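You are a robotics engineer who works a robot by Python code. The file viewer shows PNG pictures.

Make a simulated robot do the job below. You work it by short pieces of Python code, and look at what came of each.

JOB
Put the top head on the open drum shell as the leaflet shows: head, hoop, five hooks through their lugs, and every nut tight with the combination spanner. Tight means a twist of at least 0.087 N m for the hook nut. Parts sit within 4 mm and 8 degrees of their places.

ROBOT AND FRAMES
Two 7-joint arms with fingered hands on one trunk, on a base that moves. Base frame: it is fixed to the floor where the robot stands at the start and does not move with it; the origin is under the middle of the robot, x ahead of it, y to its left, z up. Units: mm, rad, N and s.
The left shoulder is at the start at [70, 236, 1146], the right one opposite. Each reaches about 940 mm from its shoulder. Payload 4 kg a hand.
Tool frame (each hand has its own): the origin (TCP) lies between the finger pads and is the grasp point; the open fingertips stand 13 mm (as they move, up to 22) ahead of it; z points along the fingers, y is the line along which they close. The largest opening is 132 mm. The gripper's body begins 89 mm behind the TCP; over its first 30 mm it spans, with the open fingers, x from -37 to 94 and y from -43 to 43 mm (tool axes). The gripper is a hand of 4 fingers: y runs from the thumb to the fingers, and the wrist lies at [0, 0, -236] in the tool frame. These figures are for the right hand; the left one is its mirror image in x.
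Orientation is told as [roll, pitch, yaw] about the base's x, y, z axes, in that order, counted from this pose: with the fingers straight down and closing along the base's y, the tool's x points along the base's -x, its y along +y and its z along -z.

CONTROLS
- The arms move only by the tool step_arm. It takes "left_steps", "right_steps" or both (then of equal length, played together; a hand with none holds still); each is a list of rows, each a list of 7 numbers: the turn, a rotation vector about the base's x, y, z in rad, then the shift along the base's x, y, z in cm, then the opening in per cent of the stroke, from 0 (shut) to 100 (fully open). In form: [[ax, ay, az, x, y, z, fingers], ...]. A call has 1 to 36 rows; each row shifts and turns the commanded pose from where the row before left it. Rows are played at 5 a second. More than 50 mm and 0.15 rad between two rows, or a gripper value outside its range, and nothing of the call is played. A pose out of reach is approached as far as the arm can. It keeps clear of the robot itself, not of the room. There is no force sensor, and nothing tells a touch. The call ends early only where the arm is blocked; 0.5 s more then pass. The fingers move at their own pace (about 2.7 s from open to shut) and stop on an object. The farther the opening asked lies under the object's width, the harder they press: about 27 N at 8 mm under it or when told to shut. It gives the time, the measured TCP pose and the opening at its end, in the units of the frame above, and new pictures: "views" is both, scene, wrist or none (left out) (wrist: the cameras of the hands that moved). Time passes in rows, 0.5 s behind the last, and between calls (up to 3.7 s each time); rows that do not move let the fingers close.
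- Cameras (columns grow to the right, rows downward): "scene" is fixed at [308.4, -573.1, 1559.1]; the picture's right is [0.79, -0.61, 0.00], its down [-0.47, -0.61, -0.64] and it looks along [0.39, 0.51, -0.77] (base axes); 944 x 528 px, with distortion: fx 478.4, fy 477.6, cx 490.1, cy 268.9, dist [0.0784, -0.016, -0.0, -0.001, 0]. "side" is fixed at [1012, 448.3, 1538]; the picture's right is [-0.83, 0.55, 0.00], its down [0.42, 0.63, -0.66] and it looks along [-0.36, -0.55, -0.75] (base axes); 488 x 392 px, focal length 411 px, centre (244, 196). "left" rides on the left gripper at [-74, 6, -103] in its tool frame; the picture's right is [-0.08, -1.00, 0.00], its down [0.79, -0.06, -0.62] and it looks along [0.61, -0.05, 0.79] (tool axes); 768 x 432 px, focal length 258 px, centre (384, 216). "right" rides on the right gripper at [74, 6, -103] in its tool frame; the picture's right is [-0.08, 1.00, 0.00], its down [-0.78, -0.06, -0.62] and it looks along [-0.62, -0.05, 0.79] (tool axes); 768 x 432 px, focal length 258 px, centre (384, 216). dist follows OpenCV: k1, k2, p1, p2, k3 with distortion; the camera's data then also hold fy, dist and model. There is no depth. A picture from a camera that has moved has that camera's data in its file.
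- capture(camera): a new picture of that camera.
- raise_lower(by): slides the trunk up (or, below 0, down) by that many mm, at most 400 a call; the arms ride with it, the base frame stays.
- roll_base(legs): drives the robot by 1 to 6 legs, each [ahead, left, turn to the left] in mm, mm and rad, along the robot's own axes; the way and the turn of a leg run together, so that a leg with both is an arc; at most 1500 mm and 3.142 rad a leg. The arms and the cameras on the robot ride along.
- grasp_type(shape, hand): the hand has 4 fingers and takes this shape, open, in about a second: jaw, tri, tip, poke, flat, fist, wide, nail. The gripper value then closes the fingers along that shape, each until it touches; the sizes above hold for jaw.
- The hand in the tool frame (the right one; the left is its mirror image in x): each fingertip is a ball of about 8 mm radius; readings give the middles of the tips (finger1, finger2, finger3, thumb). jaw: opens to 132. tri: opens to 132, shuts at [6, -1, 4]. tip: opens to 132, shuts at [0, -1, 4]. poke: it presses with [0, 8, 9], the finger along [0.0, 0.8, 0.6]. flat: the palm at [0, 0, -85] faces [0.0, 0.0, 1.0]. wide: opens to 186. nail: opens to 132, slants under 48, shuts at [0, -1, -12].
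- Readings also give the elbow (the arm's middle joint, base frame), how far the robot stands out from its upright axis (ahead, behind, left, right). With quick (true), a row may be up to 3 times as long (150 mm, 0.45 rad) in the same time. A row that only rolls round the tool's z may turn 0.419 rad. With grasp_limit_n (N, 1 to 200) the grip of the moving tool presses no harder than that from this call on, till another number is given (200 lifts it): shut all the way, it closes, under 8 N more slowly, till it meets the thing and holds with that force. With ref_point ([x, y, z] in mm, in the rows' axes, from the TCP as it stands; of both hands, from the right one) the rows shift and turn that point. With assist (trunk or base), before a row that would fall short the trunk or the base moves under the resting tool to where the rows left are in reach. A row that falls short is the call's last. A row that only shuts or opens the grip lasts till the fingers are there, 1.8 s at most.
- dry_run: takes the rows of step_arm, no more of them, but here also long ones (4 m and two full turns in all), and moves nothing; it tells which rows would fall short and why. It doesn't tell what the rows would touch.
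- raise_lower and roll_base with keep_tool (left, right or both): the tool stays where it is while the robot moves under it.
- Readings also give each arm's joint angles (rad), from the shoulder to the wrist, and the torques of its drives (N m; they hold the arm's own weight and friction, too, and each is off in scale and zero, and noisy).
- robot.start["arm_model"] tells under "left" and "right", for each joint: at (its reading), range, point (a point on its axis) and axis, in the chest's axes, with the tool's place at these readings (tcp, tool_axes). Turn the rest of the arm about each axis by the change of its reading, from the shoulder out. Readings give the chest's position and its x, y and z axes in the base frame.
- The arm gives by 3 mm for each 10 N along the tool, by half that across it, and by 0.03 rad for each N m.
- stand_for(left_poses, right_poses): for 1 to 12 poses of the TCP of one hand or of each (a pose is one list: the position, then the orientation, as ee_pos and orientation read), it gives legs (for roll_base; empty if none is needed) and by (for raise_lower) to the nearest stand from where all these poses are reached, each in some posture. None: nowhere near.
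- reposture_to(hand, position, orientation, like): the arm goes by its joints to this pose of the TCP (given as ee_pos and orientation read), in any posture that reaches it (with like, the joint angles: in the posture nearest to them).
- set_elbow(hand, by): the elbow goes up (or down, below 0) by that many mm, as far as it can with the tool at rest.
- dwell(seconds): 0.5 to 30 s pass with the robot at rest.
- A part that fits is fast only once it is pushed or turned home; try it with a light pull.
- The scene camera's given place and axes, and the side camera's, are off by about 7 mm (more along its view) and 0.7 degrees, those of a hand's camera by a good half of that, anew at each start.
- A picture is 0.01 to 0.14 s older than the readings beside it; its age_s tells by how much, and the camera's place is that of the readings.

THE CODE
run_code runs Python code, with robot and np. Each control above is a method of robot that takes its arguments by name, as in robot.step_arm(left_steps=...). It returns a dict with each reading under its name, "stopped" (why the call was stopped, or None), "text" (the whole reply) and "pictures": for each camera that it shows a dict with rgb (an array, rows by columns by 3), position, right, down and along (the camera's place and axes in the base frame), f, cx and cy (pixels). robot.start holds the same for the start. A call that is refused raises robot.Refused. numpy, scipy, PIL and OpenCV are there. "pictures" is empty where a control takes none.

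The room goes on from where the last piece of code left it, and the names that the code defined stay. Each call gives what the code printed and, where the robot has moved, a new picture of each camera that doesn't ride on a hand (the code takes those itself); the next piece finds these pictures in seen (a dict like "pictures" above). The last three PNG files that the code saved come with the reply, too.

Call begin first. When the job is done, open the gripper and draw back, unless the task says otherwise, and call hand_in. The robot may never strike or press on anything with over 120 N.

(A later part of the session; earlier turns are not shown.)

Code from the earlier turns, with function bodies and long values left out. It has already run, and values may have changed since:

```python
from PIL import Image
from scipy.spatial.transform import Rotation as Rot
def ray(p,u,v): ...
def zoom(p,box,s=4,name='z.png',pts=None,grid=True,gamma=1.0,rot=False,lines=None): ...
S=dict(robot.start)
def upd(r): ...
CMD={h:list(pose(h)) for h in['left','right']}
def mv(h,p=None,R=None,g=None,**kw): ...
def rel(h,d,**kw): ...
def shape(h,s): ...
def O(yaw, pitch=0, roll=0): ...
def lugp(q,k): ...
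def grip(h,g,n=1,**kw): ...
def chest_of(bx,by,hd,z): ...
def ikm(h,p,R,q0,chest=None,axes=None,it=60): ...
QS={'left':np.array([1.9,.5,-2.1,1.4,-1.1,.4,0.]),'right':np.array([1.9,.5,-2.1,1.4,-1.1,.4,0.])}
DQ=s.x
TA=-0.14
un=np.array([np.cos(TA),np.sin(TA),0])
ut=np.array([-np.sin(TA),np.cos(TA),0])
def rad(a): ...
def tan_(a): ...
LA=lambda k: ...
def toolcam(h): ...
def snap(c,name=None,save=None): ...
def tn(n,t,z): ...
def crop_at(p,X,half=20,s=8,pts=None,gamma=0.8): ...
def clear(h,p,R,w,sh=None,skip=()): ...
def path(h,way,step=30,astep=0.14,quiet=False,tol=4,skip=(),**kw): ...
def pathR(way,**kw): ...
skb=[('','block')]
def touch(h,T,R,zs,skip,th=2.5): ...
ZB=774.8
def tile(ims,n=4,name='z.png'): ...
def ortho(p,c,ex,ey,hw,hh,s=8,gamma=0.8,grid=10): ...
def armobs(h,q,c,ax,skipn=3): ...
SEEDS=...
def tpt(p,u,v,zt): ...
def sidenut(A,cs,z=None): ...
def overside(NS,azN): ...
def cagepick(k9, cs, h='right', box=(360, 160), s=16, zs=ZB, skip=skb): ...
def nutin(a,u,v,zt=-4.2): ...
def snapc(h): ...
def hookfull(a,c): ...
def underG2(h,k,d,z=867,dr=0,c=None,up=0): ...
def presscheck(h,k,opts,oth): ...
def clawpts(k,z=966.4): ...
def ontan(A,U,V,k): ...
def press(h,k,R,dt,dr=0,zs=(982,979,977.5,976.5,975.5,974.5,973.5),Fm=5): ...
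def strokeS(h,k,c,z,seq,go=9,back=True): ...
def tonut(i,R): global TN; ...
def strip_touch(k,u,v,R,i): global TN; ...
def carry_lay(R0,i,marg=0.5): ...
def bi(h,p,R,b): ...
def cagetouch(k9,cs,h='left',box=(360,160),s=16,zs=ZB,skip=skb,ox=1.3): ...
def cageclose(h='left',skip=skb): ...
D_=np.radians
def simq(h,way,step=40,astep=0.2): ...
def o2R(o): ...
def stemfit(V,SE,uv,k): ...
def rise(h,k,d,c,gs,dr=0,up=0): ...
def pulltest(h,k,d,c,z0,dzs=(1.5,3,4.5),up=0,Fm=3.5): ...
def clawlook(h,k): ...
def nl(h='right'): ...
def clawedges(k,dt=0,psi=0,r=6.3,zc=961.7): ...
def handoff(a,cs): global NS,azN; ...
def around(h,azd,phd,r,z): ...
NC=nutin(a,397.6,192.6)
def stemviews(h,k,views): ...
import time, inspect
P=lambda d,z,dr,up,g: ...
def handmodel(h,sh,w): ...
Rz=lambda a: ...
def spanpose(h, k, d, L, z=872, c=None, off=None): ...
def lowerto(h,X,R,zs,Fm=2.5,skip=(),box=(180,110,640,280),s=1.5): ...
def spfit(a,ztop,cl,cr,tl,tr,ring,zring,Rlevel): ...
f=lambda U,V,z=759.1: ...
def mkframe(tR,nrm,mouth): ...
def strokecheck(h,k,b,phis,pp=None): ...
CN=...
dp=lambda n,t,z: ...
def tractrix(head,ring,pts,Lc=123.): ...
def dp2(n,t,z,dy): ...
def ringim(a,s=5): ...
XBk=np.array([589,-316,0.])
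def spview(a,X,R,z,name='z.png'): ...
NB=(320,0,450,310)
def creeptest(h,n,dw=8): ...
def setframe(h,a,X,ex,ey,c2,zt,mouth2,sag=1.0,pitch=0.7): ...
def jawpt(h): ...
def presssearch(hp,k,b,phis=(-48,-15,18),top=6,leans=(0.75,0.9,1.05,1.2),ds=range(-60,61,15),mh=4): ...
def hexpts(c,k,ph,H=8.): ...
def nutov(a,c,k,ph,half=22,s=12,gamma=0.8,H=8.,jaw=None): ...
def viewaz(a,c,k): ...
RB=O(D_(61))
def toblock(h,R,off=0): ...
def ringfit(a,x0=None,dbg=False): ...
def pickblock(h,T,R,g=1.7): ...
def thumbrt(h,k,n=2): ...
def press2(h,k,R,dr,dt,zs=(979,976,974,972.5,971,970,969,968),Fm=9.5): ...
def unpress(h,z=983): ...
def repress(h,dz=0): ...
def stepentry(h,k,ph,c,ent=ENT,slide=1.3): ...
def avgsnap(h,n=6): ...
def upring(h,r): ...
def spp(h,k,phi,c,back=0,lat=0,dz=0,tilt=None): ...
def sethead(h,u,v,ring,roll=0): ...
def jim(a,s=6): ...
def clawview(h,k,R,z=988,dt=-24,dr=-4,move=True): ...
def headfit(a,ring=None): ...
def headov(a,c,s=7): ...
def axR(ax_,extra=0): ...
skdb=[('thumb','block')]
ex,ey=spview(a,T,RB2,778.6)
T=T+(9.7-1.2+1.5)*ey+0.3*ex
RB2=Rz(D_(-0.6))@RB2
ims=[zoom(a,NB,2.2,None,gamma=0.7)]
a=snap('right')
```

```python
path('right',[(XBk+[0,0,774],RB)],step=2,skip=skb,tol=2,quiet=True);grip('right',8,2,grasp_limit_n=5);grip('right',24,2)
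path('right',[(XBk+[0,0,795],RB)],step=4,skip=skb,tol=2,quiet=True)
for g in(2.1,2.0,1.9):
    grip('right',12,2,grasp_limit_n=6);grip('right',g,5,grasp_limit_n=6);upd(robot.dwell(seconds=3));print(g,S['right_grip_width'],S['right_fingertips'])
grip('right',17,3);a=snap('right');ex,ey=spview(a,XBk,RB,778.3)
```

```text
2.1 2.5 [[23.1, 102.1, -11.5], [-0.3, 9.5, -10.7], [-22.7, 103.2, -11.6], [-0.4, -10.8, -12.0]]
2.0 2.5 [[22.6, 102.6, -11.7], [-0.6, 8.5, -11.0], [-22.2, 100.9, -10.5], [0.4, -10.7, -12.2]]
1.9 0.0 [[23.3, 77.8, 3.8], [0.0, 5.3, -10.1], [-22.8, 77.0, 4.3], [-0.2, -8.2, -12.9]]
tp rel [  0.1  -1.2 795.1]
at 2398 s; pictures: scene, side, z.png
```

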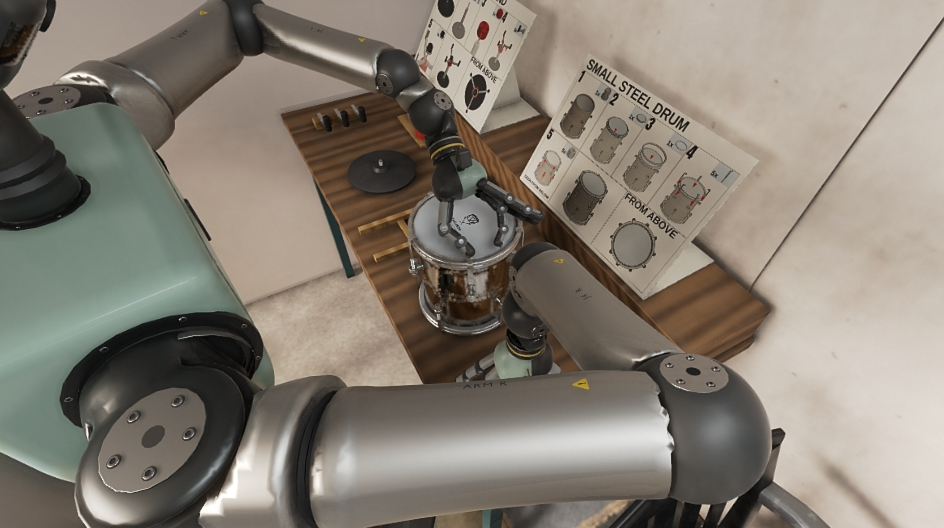

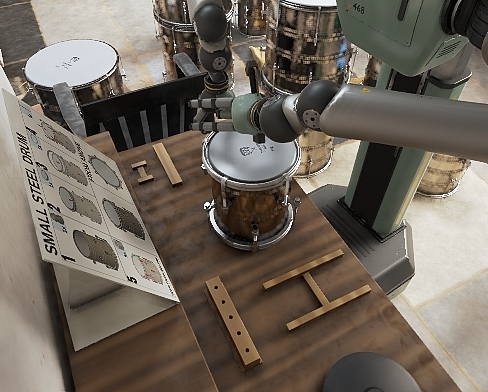

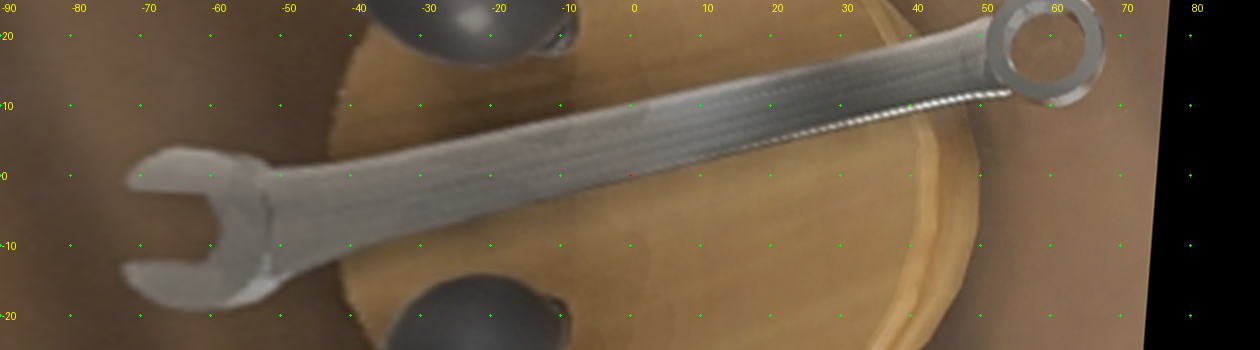

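```python
RB3=Rz(D_(12.4))@RB;ey3=Rz(D_(12.4))@ey;T=XBk-7.7*ex+3.3*ey+(-1.2+1.0)*ey3
path('right',[(T+[0,0,785],RB3)],step=6,astep=0.08,skip=skb,tol=2,quiet=True)
path('right',[(T+[0,0,773.2],RB3)],step=3,skip=skb,tol=2,quiet=True);spD0=snap('right');ims=[zoom(spD0,NB,2.2,None,gamma=0.7)]
grip('right',2.02,6,grasp_limit_n=8);a=snap('right');print(S['right_grip_width'],S['right_fingertips']);ims.append(zoom(a,NB,2.2,None,gamma=0.7))
rel('right',[0,0,10],step=2,quiet=True,skip=skb);upd(robot.dwell(seconds=2));a=snap('right');print(S['right_grip_width'],S['right_fingertips']);ims.append(zoom(a,NB,2.2,None,gamma=0.7))
creeptest('right',7,dw=6);spD1=avgsnap('right',3);ims.append(zoom(spD1,NB,2.2,None,gamma=0.7));tile(ims,4,'y.png');print(S['right_fingertips'])
```

```text
4.7 [[23.1, 92.8, -4.1], [-0.1, 9.0, -10.3], [-23.4, 92.1, -4.0], [-0.6, -14.0, -12.5]]
4.1 [[22.9, 80.8, 1.2], [-0.1, 9.0, -10.3], [-22.7, 81.7, 2.1], [-0.8, -13.3, -12.8]]
2418.2 3.5 [[0.5, 8.6, -11.7], [-0.2, -14.0, -11.8]]
2430.9 3.8 [[-0.5, 9.2, -10.7], [-0.4, -14.4, -11.9]]
2443.6 3.7 [[-0.5, 9.2, -10.7], [-0.4, -14.4, -11.9]]
2456.3 3.3 [[-0.2, 8.6, -10.6], [-0.3, -13.2, -12.3]]
2469.0 3.7 [[-0.2, 9.2, -11.1], [0.0, -14.8, -11.9]]
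2482.0 4.0 [[-0.2, 9.2, -11.1], [0.0, -14.8, -11.9]]
2494.7 3.7 [[-0.2, 9.2, -11.1], [0.0, -14.8, -11.9]]
[[22.0, 87.2, -0.1], [-0.2, 9.2, -11.1], [-23.5, 86.2, -1.6], [0.0, -14.8, -11.9]]
at 2495 s; pictures: scene, side, z.png, y.png
```

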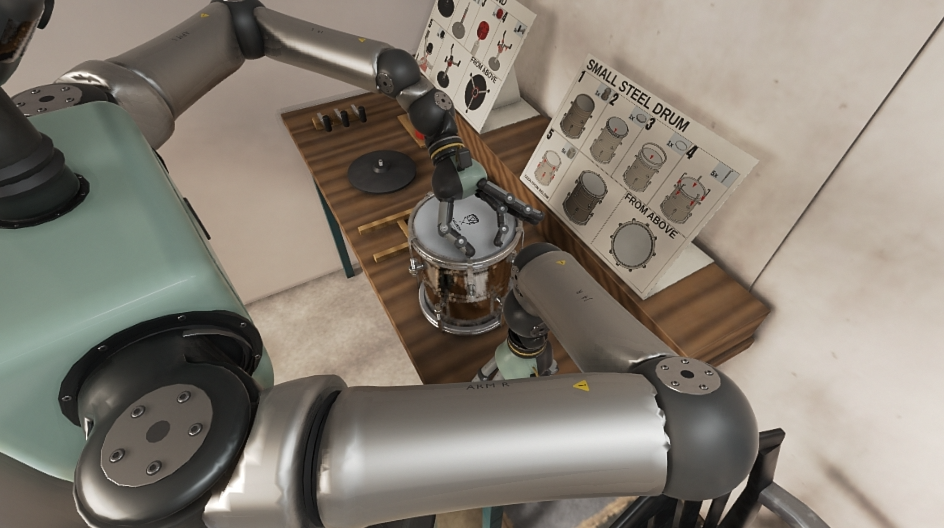

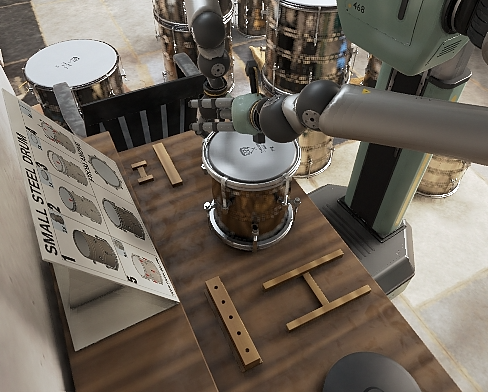

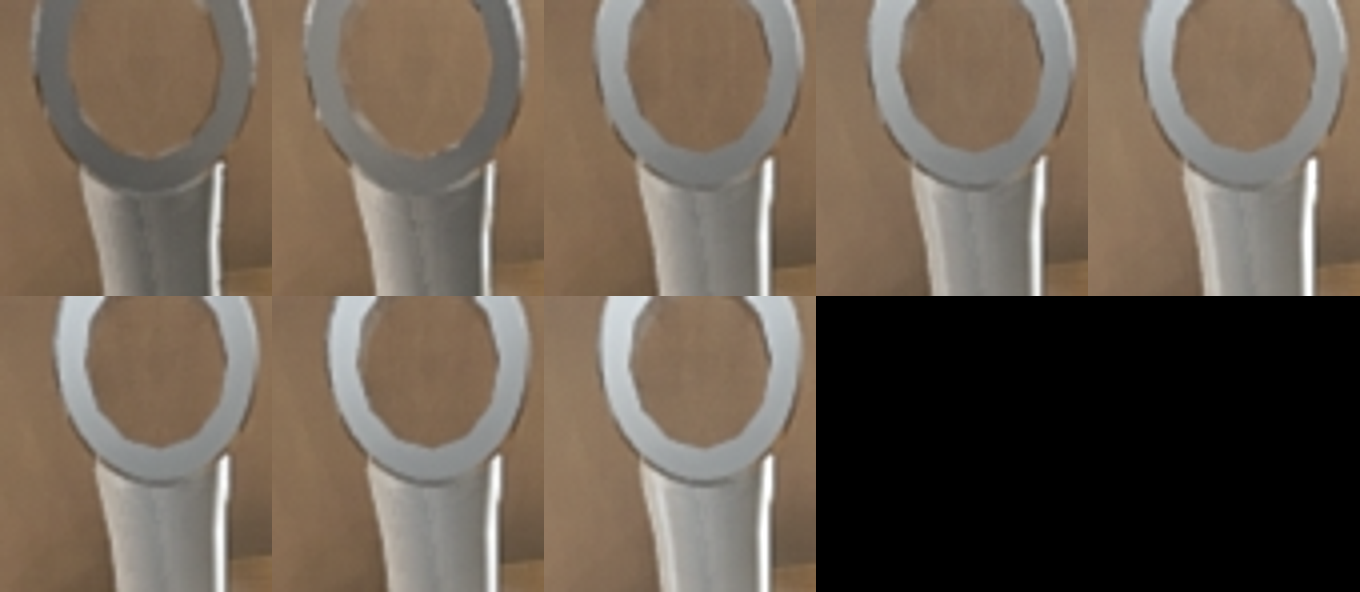

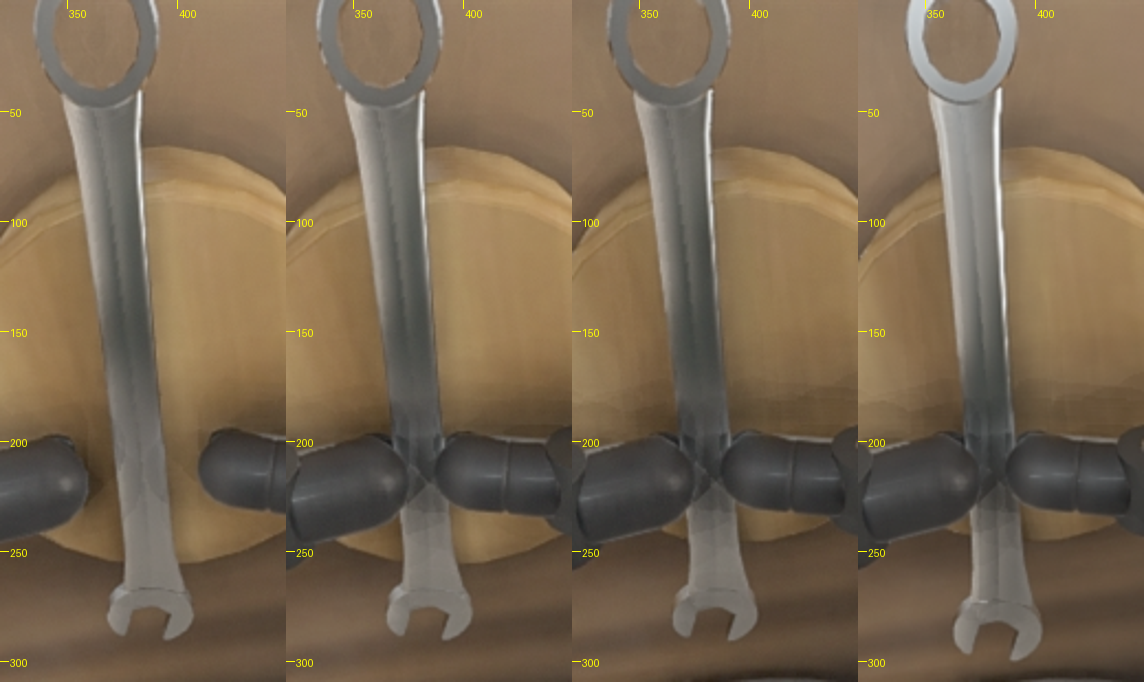

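```python
ex3=np.r_[RB3[:2,0],0]
path('right',[(T+[0,0,774],RB3)],step=2,skip=skb,tol=2,quiet=True);grip('right',8,2,grasp_limit_n=5);grip('right',16,2)
T=T+13*ex3
path('right',[(T+[0,0,777],RB3),(T+[0,0,773.2],RB3)],step=4,skip=skb,tol=2,quiet=True);spD0=snap('right');ims=[zoom(spD0,NB,2.2,None,gamma=0.7)]
grip('right',2.02,6,grasp_limit_n=8);a=snap('right');print(S['right_grip_width'],S['right_fingertips']);ims.append(zoom(a,NB,2.2,None,gamma=0.7))
rel('right',[0,0,14],step=2,quiet=True,skip=skb);upd(robot.dwell(seconds=2));a=snap('right');print(S['right_grip_width'],S['right_fingertips']);ims.append(zoom(a,NB,2.2,None,gamma=0.7))
def ringim(a,s=5):
    x0=328 if a['hand']=='right' else 372
    return zoom(a,(x0,20,x0+68,110),s,None,gamma=0.8,grid=False)
creeptest('right',6,dw=6);spD1=avgsnap('right',3);ims.append(zoom(spD1,NB,2.2,None,gamma=0.7));tile(ims,4,'y.png');print(S['right_fingertips'])
```

```text
4.9 [[23.2, 88.6, -0.9], [0.3, 9.6, -10.9], [-23.1, 89.6, -2.2], [-0.5, -13.0, -11.6]]
4.9 [[23.9, 78.0, 4.0], [0.3, 9.6, -10.9], [-22.0, 78.7, 3.5], [-0.5, -13.0, -11.6]]
2518.6 4.9 [[0.3, 9.6, -10.9], [-0.5, -13.0, -11.6]]
2531.4 3.4 [[-0.1, 9.5, -10.3], [-0.5, -13.0, -11.6]]
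2544.2 2.9 [[-0.4, 9.3, -11.6], [-0.5, -13.0, -11.6]]
2557.1 3.3 [[1.0, 9.0, -9.9], [-0.5, -13.0, -11.6]]
2569.9 3.5 [[0.1, 9.2, -10.8], [-0.5, -13.0, -11.6]]
2582.6 2.7 [[0.1, 9.2, -10.8], [0.0, -10.6, -12.4]]
[[23.7, 103.0, -11.8], [0.1, 9.2, -10.8], [-23.0, 102.0, -11.7], [0.0, -10.6, -12.4]]
at 2583 s; pictures: scene, side, z.png, y.png
```

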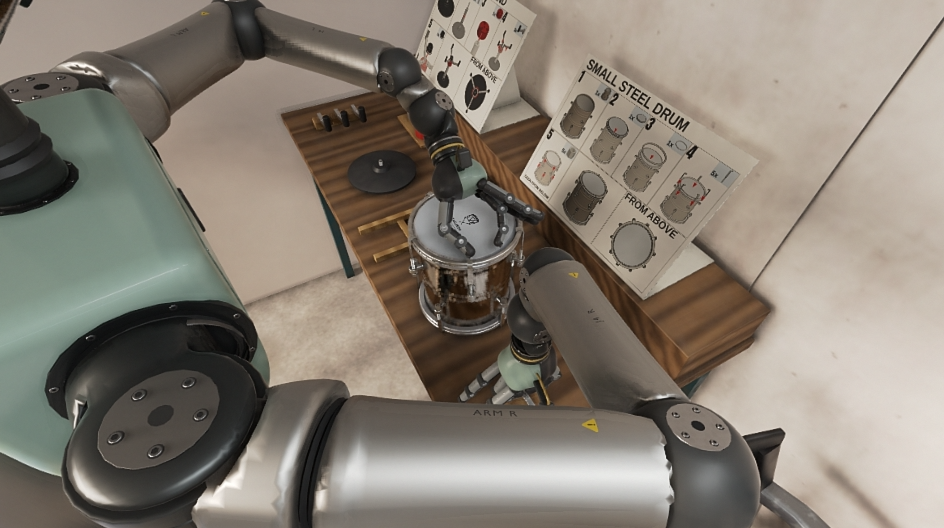

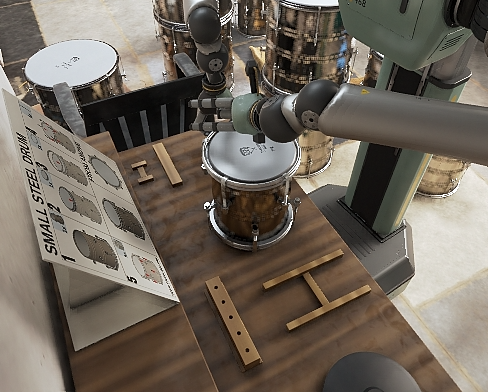

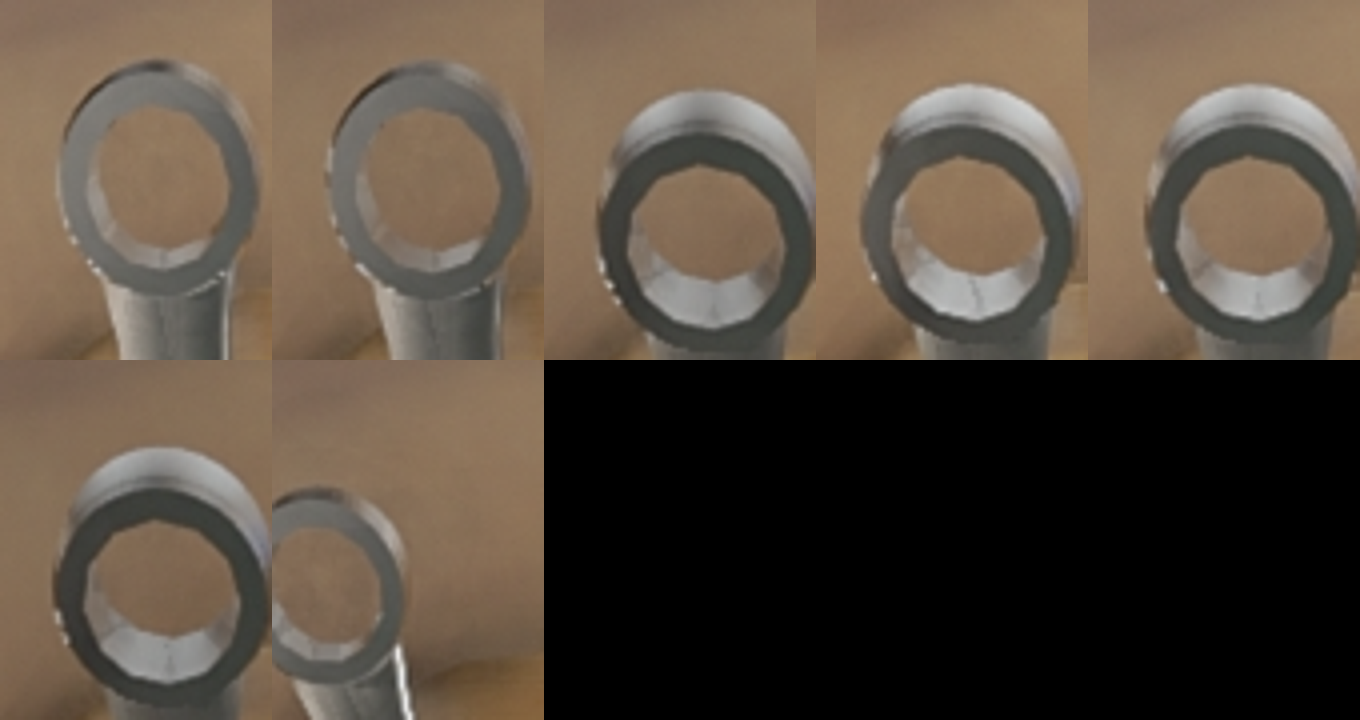

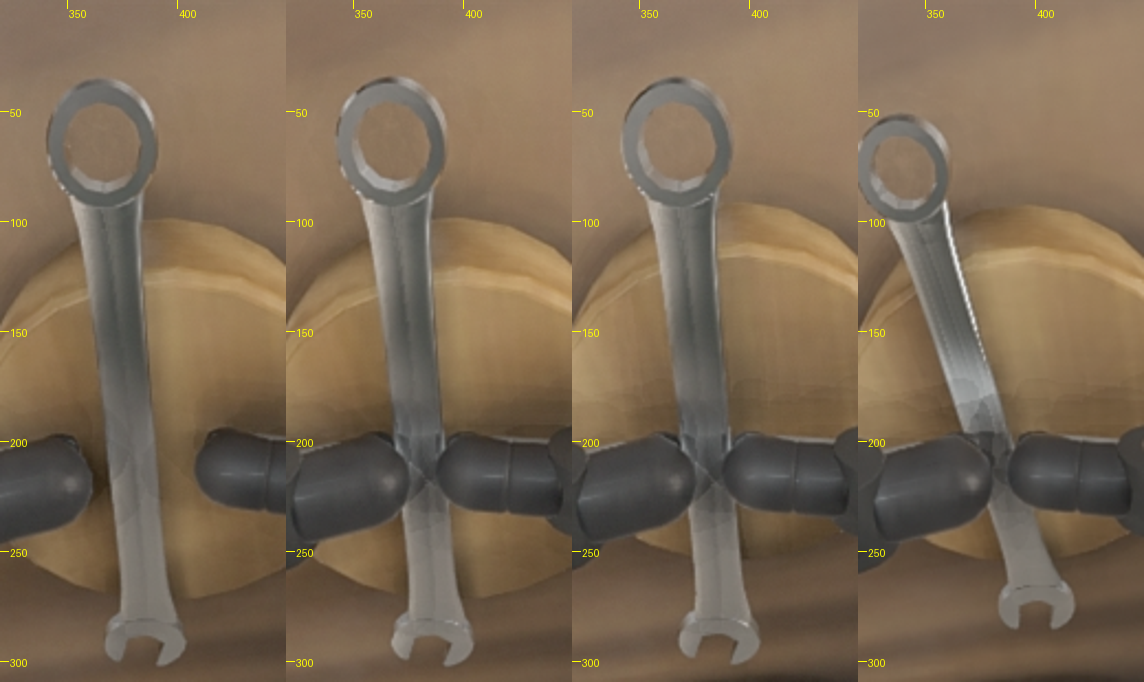

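```python
grip('right',24,2);path('right',[(CMD['right'][0]+[0,0,20],None)],step=8,skip=skb,tol=2,quiet=True)
def f1pose(h,k,d,side,L=70,z=872,back=0):
    # side=+1: hand body on the CCW side
    A=LA(k)+D_(d);zt=-side*tan_(A);xt=rad(A)*(1 if h=='right' else -1);R=np.c_[xt,np.cross(zt,xt),zt]
    return np.r_[lugp(DQ,k)[:2],z]+(L+back)*rad(A)-4.5*zt,R
for k in range(5):
    for side in(1,-1):
        print(k,side,[(d,int(clear('right',*f1pose('right',k,d,side),3,sh='jaw')[0])) for d in range(-75,76,15)])
print(SEEDS,QS)
```

```text
0 1 [(-75, 30), (-60, 30), (-45, 30), (-30, 30), (-15, 30), (0, 30), (15, 30), (30, 10), (45, 0), (60, -25), (75, -45)]
0 -1 [(-75, -45), (-60, -25), (-45, -1), (-30, 10), (-15, 31), (0, 34), (15, 34), (30, 34), (45, 34), (60, 34), (75, 30)]
1 1 [(-75, 30), (-60, 30), (-45, 30), (-30, 30), (-15, 30), (0, -5), (15, -31), (30, -45), (45, -42), (60, -25), (75, -45)]
1 -1 [(-75, -45), (-60, -25), (-45, -1), (-30, 10), (-15, 31), (0, 34), (15, 34), (30, 34), (45, 34), (60, 34), (75, 30)]
2 1 [(-75, -47), (-60, -61), (-45, -66), (-30, -62), (-15, -71), (0, -67), (15, -53), (30, -12), (45, 0), (60, -25), (75, -45)]
2 -1 [(-75, -45), (-60, -25), (-45, -1), (-30, 10), (-15, 31), (0, 34), (15, 34), (30, 10), (45, -14), (60, -31), (75, -55)]
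3 1 [(-75, -59), (-60, -35), (-45, -22), (-30, 0), (-15, 28), (0, 30), (15, 30), (30, 10), (45, 0), (60, -25), (75, -45)]
3 -1 [(-75, -45), (-60, -25), (-45, -1), (-30, -15), (-15, -36), (0, -73), (15, -72), (30, -65), (45, -65), (60, -69), (75, -38)]
4 1 [(-75, 30), (-60, 30), (-45, 30), (-30, 30), (-15, 30), (0, 30), (15, 30), (30, 10), (45, 0), (60, -25), (75, -45)]
4 -1 [(-75, -45), (-60, -25), (-45, -46), (-30, -55), (-15, -49), (0, -14), (15, 6), (30, 34), (45, 34), (60, 34), (75, 30)]
[array([ 1.2,  0.7, -2. ,  2. ,  0. , -0.8,  2.3]), array([ 1.2,  0.7, -2. ,  2. ,  0. , -0.8, -2.3]), array([ 1.2,  0.9, -1.2,  1.5,  0. , -1.2,  0.8]), array([ 1.2,  0.9, -1.2,  1.5,  0. ,  1.2, -0.8]), array([ 0.8,  0.5, -0.5,  1.5, -0.5,  1. ,  2. ]), array([ 0.8,  0.5, -0.5,  1.5, -0.5, -1. , -2. ])] {'left': array([ 1.9,  0.5, -2.1,  1.4, -1.1,  0.4,  0. ]), 'right': array([ 1.9,  0.5, -2.1,  1.4, -1.1,  0.4,  0. ])}
at 2585 s; pictures: scene, side
```

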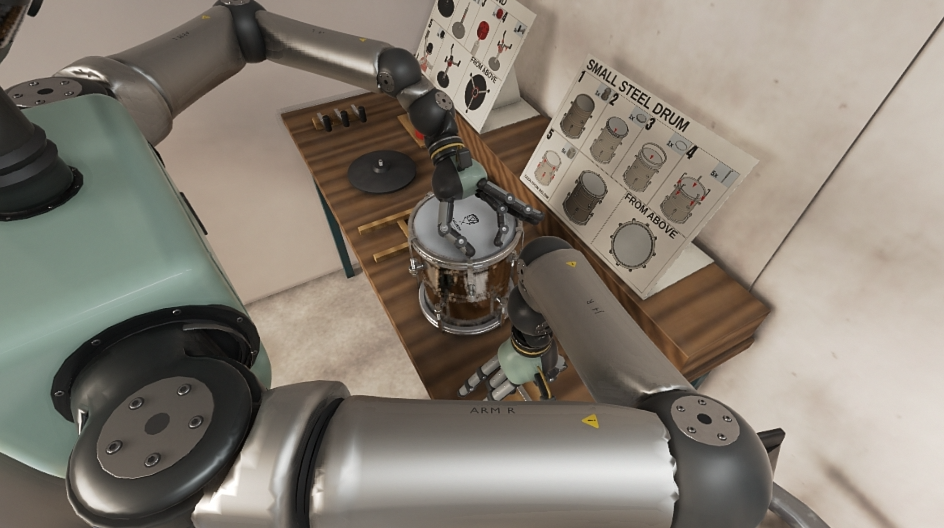

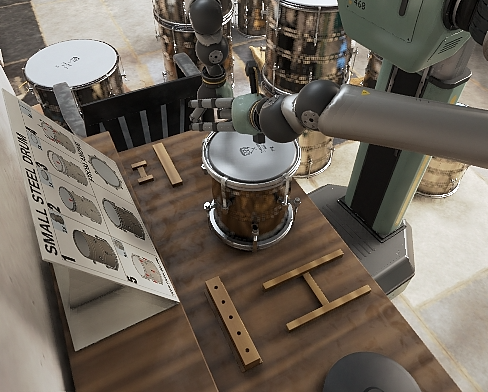

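```python
def f1pose(h,k,d,side,L=70,z=872,back=0,pt=5):
    A=LA(k)+D_(d);zt=-side*tan_(A);xt=rad(A)*(1 if h=='right' else -1);R=np.c_[xt,np.cross(zt,xt),zt]@Rot.from_euler('x',-D_(pt)).as_matrix()
    if abs((R@np.array([0,np.cos(D_(pt)),np.sin(D_(pt))]))[2])<0.9999:R=np.c_[xt,np.cross(zt,xt),zt]@Rot.from_euler('x',D_(pt)).as_matrix()
    return np.r_[lugp(DQ,k)[:2],z]+(L+back)*rad(A)-R@np.array([0,0,4.5]),R
for h,k,side in(('right',2,-1),('left',3,1)):
    print(h,k,np.round(f1pose(h,k,0,side)[1][2],2),[(d,*clear(h,*f1pose(h,k,d,side),3,sh='jaw')) for d in range(-50,51,10) if abs(d)>=30])
def rangeik(h,k,side,ds,b):
    c,ax=chest_of(*b);best=None
    for s_ in SEEDS+[QS[h]]:
        q=s_;ms=[];ao=[];qs=[]
        for d in ds:
            q,m,j=ikm(h,*f1pose(h,k,d,side),q,c,ax,it=40);ms.append((round(float(m),2),j));qs.append(q)
            if m<0:break
            ao.append(armobs(h,q,c,ax)[:2])
        if min(ms)[0]>0:
            sc=min(min(ms)[0],min(ao)[0]/100)
            if best is None or sc>best[0]:best=(sc,min(ms),min(ao),np.round(qs[0],1).tolist(),np.round(qs[-1],1).tolist())
    return best
t0=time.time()
for h,k,side,ds,bs in[('right',2,-1,(-38,0,38),[(152,-117,0),(190,-70,0),(120,-200,0),(150,-250,0.2)]),
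                      ('right',1,-1,(0,35,70),[(152,-117,0),(50,-117,0),(0,-50,0)]),('right',1,1,(-75,-40,-10),[(152,-117,0),(150,-250,0.2)]),
                      ('right',0,1,(-65,-30,5),[(152,-117,0),(50,-117,0),(50,0,0)]),
                      ('left',3,1,(-38,0,38),[(215,110,-0.1),(150,150,0),(190,50,0),(190,200,-0.25)]),
                      ('left',4,1,(-65,-30,5),[(215,110,-0.1),(120,-130,-0.15),(100,0,0)]),('left',0,-1,(-5,30,65),[(120,-130,-0.15),(50,-117,0)])]:
    for b in bs:print(h,k,side,b,rangeik(h,k,side,ds,(*b,1200)))
print(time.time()-t0,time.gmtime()[3:5])
```

```text
right 2 [ 0.   -1.   -0.09] [(-50, -11.6, 'body', 'lug1'), (-40, -2.2, 'box', 'lug1'), (-30, 8.7, 'box', 'lug1'), (30, 18.0, 'cam', 'leaflet'), (40, -0.9, 'cam', 'leaflet'), (50, -15.8, 'cam', 'leaflet')]
left 3 [ 0.   -1.   -0.09] [(-50, -28.9, 'cam', 'leaflet'), (-40, -16.7, 'cam', 'leaflet'), (-30, -0.3, 'cam', 'leaflet'), (30, 8.7, 'box', 'lug4'), (40, -2.2, 'box', 'lug4'), (50, -11.6, 'body', 'lug4')]
right 2 -1 (152, -117, 0) (0.07, (0.13, 7), (7, 'lug1'), [0.4, 0.6, -1.5, 1.9, 1.3, -0.5, -2.9], [1.1, 0.7, -1.6, 1.2, 0.0, 0.8, -2.1])
right 2 -1 (190, -70, 0) (0.07, (0.12, 7), (7, 'lug1'), [0.3, 0.7, -1.4, 2.1, 1.2, -0.5, -2.9], [1.0, 0.8, -1.5, 1.4, -0.0, 0.9, -2.1])
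right 2 -1 (120, -200, 0) (0.07, (0.13, 7), (7, 'lug1'), [0.6, 0.3, -1.5, 1.7, 1.3, -0.6, -2.9], [1.1, 0.4, -1.6, 1.0, 0.1, 0.8, -2.0])
right 2 -1 (150, -250, 0.2) None
right 1 -1 (152, -117, 0) None
right 1 -1 (50, -117, 0) None
right 1 -1 (0, -50, 0) None
right 1 1 (152, -117, 0) (0.23, (0.23, 6), (30, 'block'), [0.7, 1.0, -1.8, 2.0, 0.4, 0.5, 0.8], [1.3, 0.5, -2.2, 1.1, -0.1, 1.8, 0.7])
right 1 1 (150, -250, 0.2) (0.26, (0.42, 3), (26, 'chair'), [0.9, 0.8, -2.1, 2.0, 0.8, 0.2, 0.8], [1.2, 0.6, -2.1, 1.3, 0.3, 1.5, 1.1])
right 0 1 (152, -117, 0) (0.37, (0.37, 2), (47, 'chair'), [-0.4, -0.0, -1.2, 1.8, 0.8, 0.3, -0.3], [0.2, 0.8, -1.1, 2.0, -0.2, 0.4, 0.5])
right 0 1 (50, -117, 0) (0.33, (0.33, 2), (51, 'low0'), [-0.1, -0.1, -1.1, 1.7, 0.8, 0.1, -0.2], [0.4, 0.7, -1.1, 1.8, -0.3, 0.5, 0.6])
right 0 1 (50, 0, 0) (0.45, (0.45, 4), (51, 'low0'), [-0.2, 0.2, -0.9, 1.9, 0.7, 0.1, -0.1], [0.3, 0.9, -0.9, 1.8, -0.3, 0.7, 0.6])
left 3 1 (215, 110, -0.1) (0.07, (0.32, 7), (7, 'lug4'), [1.1, 0.4, -1.7, 1.0, 0.0, 1.1, -2.0], [0.6, 0.6, -1.6, 1.9, 1.0, -0.5, -2.7])
left 3 1 (150, 150, 0) None
left 3 1 (190, 50, 0) (0.07, (0.48, 7), (7, 'lug4'), [1.2, 0.2, -1.7, 0.6, -0.0, 1.3, -2.1], [0.6, 0.6, -1.5, 1.9, 0.8, -0.4, -2.5])
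left 3 1 (190, 200, -0.25) (0.07, (0.29, 7), (7, 'lug4'), [1.1, 0.3, -1.7, 0.9, 0.1, 1.0, -2.0], [0.6, 0.4, -1.6, 1.8, 1.1, -0.6, -2.7])
left 4 1 (215, 110, -0.1) None
left 4 1 (120, -130, -0.15) None
left 4 1 (100, 0, 0) None
left 0 -1 (120, -130, -0.15) (0.31, (0.31, 5), (48, 'hrest'), [1.2, 1.2, -2.2, 1.8, 0.4, 1.2, 0.9], [0.1, 0.9, -1.6, 2.2, 1.2, 0.1, 0.3])
left 0 -1 (50, -117, 0) (0.43, (0.43, 4), (48, 'hrest'), [0.9, 0.9, -1.6, 1.5, -0.3, 1.3, 0.7], [0.1, 0.8, -1.2, 2.1, 0.7, 0.1, 0.4])
12.356628656387329 (6, 26)
at 2585 s; pictures: none, as the robot has not moved
```

```python
import inspect
a=avgsnap('right',3);Image.fromarray(a['rgb']).save('r.png')
sc=snap('scene');zoom(sc,(300,100,700,400),2.5,'s.png',grid=False)
sd=snap('side');zoom(sd,(60,60,460,360),2.5,'d.png',grid=False)
```

```text
at 2585 s; pictures: r.png, s.png, d.png
```

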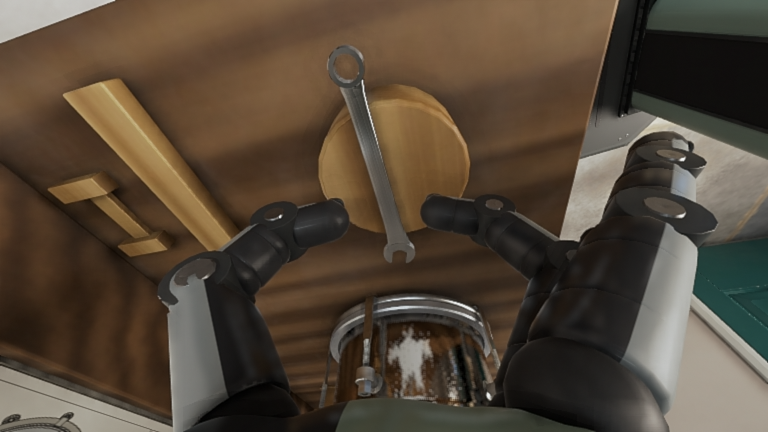

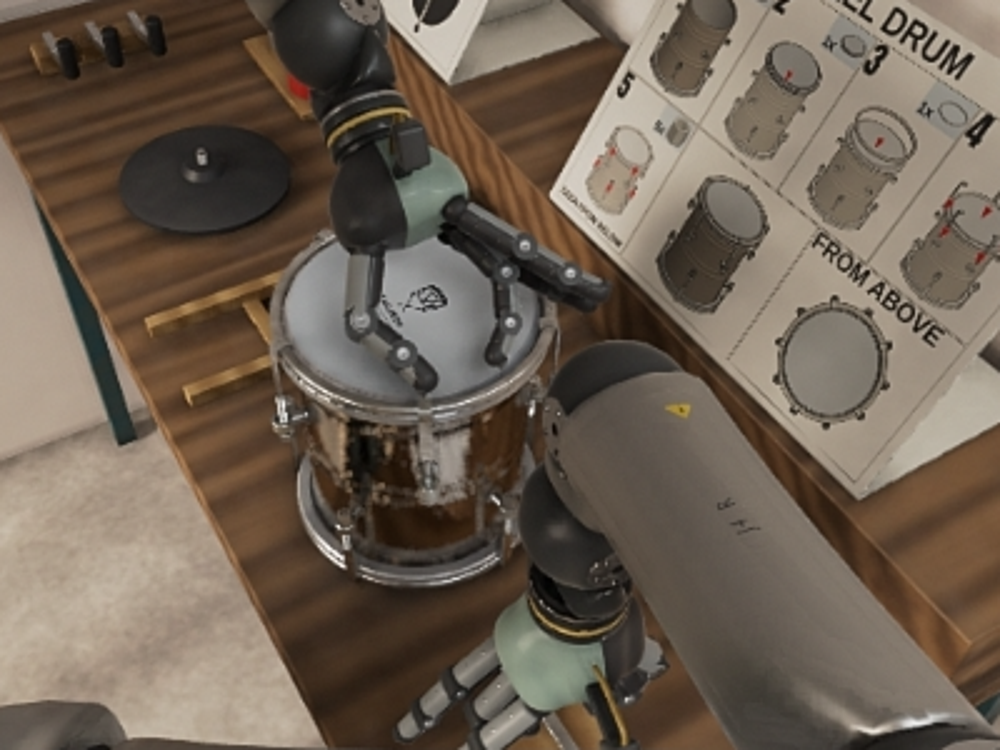

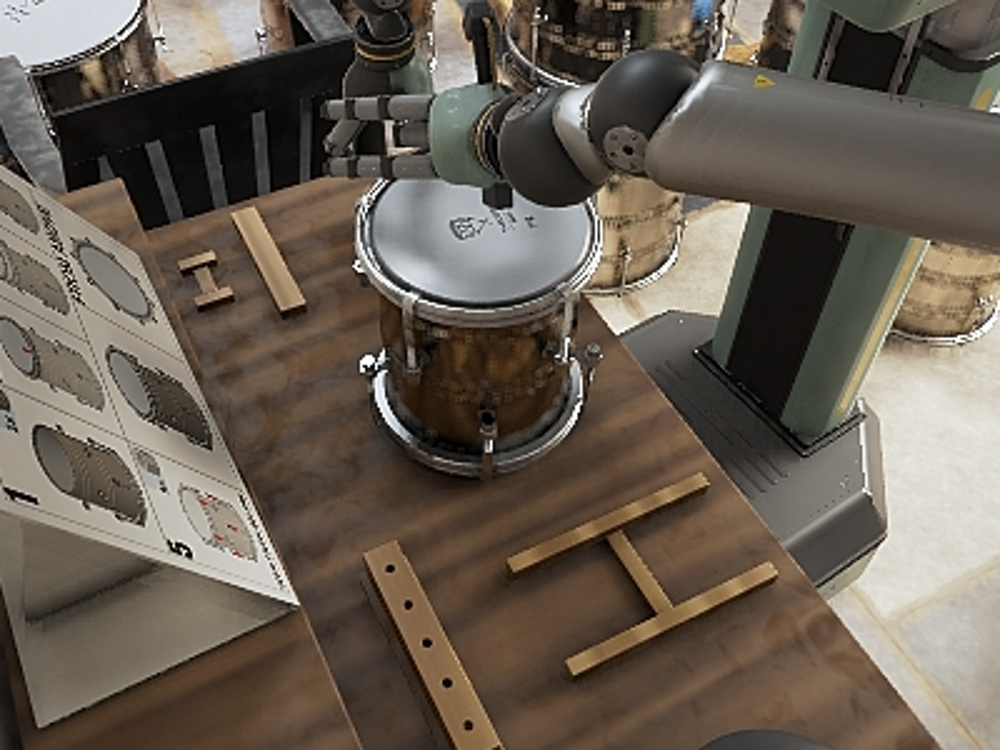

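```python
import linecache
cells={}
for i in range(0,600):
    L=linecache.getlines(f'code{i}')
    if L:cells[i]=''.join(L)
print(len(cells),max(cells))
idx=[i for i,c in cells.items() if 'strokeS' in c or 'underG2' in c];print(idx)
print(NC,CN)
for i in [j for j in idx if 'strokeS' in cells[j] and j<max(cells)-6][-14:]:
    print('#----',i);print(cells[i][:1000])
```

```text
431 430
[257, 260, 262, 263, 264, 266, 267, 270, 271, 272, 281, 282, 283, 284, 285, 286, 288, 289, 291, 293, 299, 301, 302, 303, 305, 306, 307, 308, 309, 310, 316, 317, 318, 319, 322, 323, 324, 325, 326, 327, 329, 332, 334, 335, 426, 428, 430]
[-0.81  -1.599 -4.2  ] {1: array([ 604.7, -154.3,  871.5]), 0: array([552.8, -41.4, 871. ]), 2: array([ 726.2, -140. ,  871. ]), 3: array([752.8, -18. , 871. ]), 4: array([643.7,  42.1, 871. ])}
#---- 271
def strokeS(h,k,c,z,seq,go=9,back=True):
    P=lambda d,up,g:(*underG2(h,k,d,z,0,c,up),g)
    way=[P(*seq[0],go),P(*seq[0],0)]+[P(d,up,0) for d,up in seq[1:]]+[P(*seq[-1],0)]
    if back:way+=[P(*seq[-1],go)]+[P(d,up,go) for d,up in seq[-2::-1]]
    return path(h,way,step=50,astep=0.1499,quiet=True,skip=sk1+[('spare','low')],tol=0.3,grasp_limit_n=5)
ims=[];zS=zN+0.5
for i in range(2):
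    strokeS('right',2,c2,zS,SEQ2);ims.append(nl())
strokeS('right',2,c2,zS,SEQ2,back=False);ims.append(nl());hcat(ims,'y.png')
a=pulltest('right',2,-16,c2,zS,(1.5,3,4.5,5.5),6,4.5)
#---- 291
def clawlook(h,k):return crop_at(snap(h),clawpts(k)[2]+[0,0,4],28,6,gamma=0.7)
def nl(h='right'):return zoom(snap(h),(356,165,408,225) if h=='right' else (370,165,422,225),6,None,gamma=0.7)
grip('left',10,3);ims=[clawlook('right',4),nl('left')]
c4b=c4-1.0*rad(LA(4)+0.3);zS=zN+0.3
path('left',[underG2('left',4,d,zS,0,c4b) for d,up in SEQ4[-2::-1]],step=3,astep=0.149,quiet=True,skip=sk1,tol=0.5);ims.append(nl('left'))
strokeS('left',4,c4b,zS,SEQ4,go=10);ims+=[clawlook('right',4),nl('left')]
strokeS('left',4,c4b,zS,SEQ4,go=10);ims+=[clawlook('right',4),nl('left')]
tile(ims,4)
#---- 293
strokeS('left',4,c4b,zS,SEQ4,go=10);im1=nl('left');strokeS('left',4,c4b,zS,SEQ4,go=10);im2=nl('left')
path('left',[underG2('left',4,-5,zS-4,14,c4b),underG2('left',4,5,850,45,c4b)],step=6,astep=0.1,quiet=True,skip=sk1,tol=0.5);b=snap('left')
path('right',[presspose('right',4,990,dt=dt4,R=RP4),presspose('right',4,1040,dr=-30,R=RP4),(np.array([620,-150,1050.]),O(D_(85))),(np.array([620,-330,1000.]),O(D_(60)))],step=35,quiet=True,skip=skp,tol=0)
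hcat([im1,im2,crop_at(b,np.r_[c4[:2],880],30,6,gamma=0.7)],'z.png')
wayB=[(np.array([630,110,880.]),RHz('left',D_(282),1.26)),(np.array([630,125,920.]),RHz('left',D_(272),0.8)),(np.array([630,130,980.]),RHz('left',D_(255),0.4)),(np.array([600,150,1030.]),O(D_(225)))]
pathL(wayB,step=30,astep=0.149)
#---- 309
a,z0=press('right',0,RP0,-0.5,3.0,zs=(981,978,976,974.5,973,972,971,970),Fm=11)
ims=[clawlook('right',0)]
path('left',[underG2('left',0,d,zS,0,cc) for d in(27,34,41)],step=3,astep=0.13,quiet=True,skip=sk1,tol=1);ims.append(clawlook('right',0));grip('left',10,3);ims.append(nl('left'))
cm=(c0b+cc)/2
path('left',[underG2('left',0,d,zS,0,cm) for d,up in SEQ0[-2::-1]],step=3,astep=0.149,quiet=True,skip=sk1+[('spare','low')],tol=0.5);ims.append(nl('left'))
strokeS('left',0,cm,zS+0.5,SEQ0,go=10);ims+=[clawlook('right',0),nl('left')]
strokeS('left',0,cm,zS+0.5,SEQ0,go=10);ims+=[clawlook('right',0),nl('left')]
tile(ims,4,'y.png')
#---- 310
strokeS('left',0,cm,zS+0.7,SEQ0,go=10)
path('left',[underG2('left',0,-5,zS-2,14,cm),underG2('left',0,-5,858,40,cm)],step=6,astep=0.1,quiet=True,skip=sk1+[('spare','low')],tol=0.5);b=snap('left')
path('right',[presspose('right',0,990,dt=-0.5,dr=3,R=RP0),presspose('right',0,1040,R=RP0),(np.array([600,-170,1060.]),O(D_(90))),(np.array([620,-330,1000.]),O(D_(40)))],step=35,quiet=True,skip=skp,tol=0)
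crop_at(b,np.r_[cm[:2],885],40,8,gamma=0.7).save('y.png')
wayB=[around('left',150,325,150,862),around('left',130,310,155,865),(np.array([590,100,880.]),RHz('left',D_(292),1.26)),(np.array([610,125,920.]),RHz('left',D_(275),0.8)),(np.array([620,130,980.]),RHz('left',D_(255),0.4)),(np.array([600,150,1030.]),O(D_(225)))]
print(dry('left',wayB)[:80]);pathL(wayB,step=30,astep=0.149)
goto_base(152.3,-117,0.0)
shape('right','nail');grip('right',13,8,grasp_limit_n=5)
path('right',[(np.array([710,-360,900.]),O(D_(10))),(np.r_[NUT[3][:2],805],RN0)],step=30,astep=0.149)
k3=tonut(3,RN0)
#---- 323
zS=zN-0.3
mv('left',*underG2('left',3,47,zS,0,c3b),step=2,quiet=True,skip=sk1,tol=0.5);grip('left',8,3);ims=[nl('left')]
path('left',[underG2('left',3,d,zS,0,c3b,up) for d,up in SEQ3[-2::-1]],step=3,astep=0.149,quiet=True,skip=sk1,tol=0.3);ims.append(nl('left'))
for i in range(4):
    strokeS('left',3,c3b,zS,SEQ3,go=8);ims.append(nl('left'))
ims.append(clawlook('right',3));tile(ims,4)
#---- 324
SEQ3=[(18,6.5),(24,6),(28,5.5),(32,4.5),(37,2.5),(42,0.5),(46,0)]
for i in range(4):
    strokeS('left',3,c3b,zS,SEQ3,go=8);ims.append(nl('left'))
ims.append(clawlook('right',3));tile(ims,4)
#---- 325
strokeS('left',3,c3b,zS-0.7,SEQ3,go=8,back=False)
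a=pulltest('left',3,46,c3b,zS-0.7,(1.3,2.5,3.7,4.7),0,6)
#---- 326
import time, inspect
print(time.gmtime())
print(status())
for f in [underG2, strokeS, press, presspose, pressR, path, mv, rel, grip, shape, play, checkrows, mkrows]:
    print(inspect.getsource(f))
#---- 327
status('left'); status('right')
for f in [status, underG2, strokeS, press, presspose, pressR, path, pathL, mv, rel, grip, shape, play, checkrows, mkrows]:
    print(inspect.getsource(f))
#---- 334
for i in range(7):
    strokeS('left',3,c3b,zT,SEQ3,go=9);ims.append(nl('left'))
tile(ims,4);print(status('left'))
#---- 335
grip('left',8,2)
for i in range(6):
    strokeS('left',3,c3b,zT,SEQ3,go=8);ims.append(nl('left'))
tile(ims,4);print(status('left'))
at 2585 s; pictures: none, as the robot has not moved
```

```python
p0=CMD['right'][0].copy()
path('right',[(p0+[0,0,40],None),(np.array([560,-360,920.]),None)],step=25,skip=skb,quiet=True)
shape('right','poke');upd(robot.dwell(seconds=1));print(S['right_fingertips'],S['right_grip_width'])
a=snap('right',save='r.png');sc=snap('scene');crop_at(sc,CMD['right'][0]+[0,0,40],90,4).save('s.png')
```

```text
[[22.4, 10.7, -33.2], [-0.4, 11.2, -32.4], [-23.5, 10.8, -33.0], [0.1, 0.5, 4.7]] 0.1
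at 2589 s; pictures: scene, side, r.png, s.png
```

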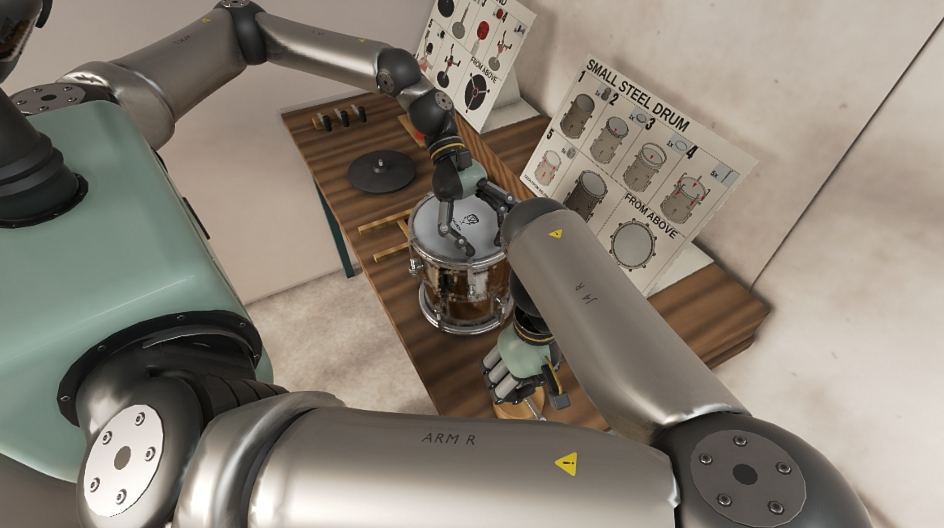

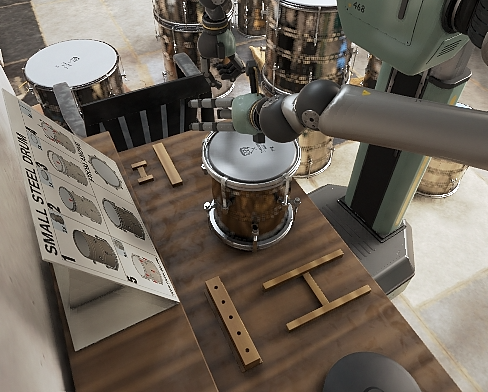

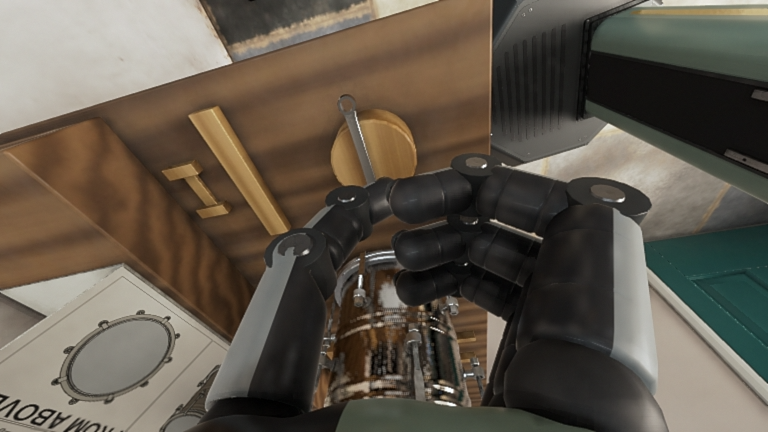

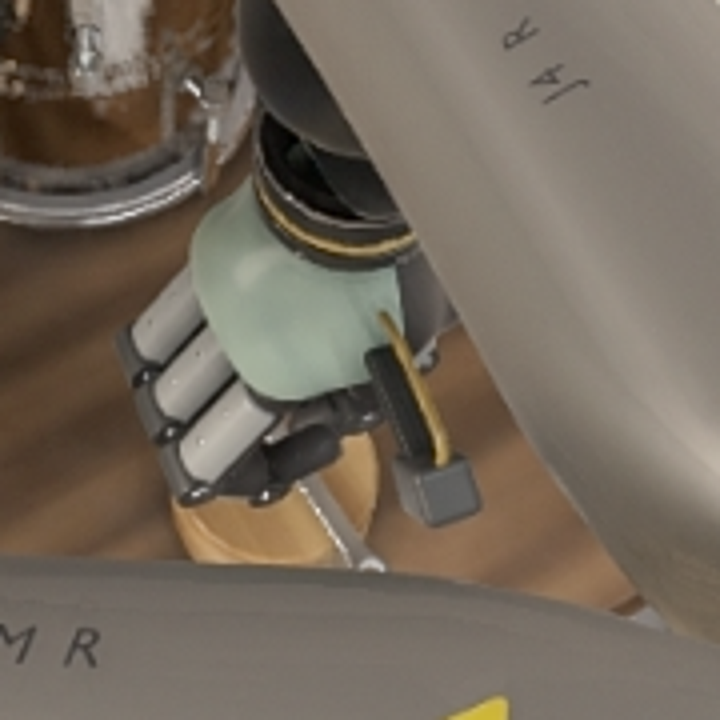

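```python
cam=toolcam('right')
def onx(u,v,x):
    o,d=ray(cam,u,v);return np.round(o+d*(x-o[0])/d[0],1)
print('thumb dip',onx(345,195,9),'pip',onx(293,247,11),'f dip',onx(473,162,32),'f pip',onx(608,191,35))
a=avgsnap('right',4)
Pp=[a['tp']+a['tR']@(np.array([0.1,0.5,4.7])+r_*np.array([np.cos(t)*0.83,np.sin(t),np.cos(t)*0.56])) for t in np.linspace(0,6.28,16) for r_ in (8,9.3)]
zoom(a,(300,140,460,280),6,'z.png',pts=Pp,gamma=0.6)
grip('right',100,1);print(S['right_fingertips']);
```

```text
thumb dip [  9.  -17.1  -6.8] pip [ 11.  -30.5 -40. ] f dip [ 32.   30.1 -27.5] f pip [ 35.   53.9 -51.6]
[[22.4, 10.7, -33.2], [-0.4, 11.2, -32.4], [-23.5, 10.8, -33.0], [0.1, 0.5, 4.7]]
at 2590 s; pictures: scene, side, z.png
```

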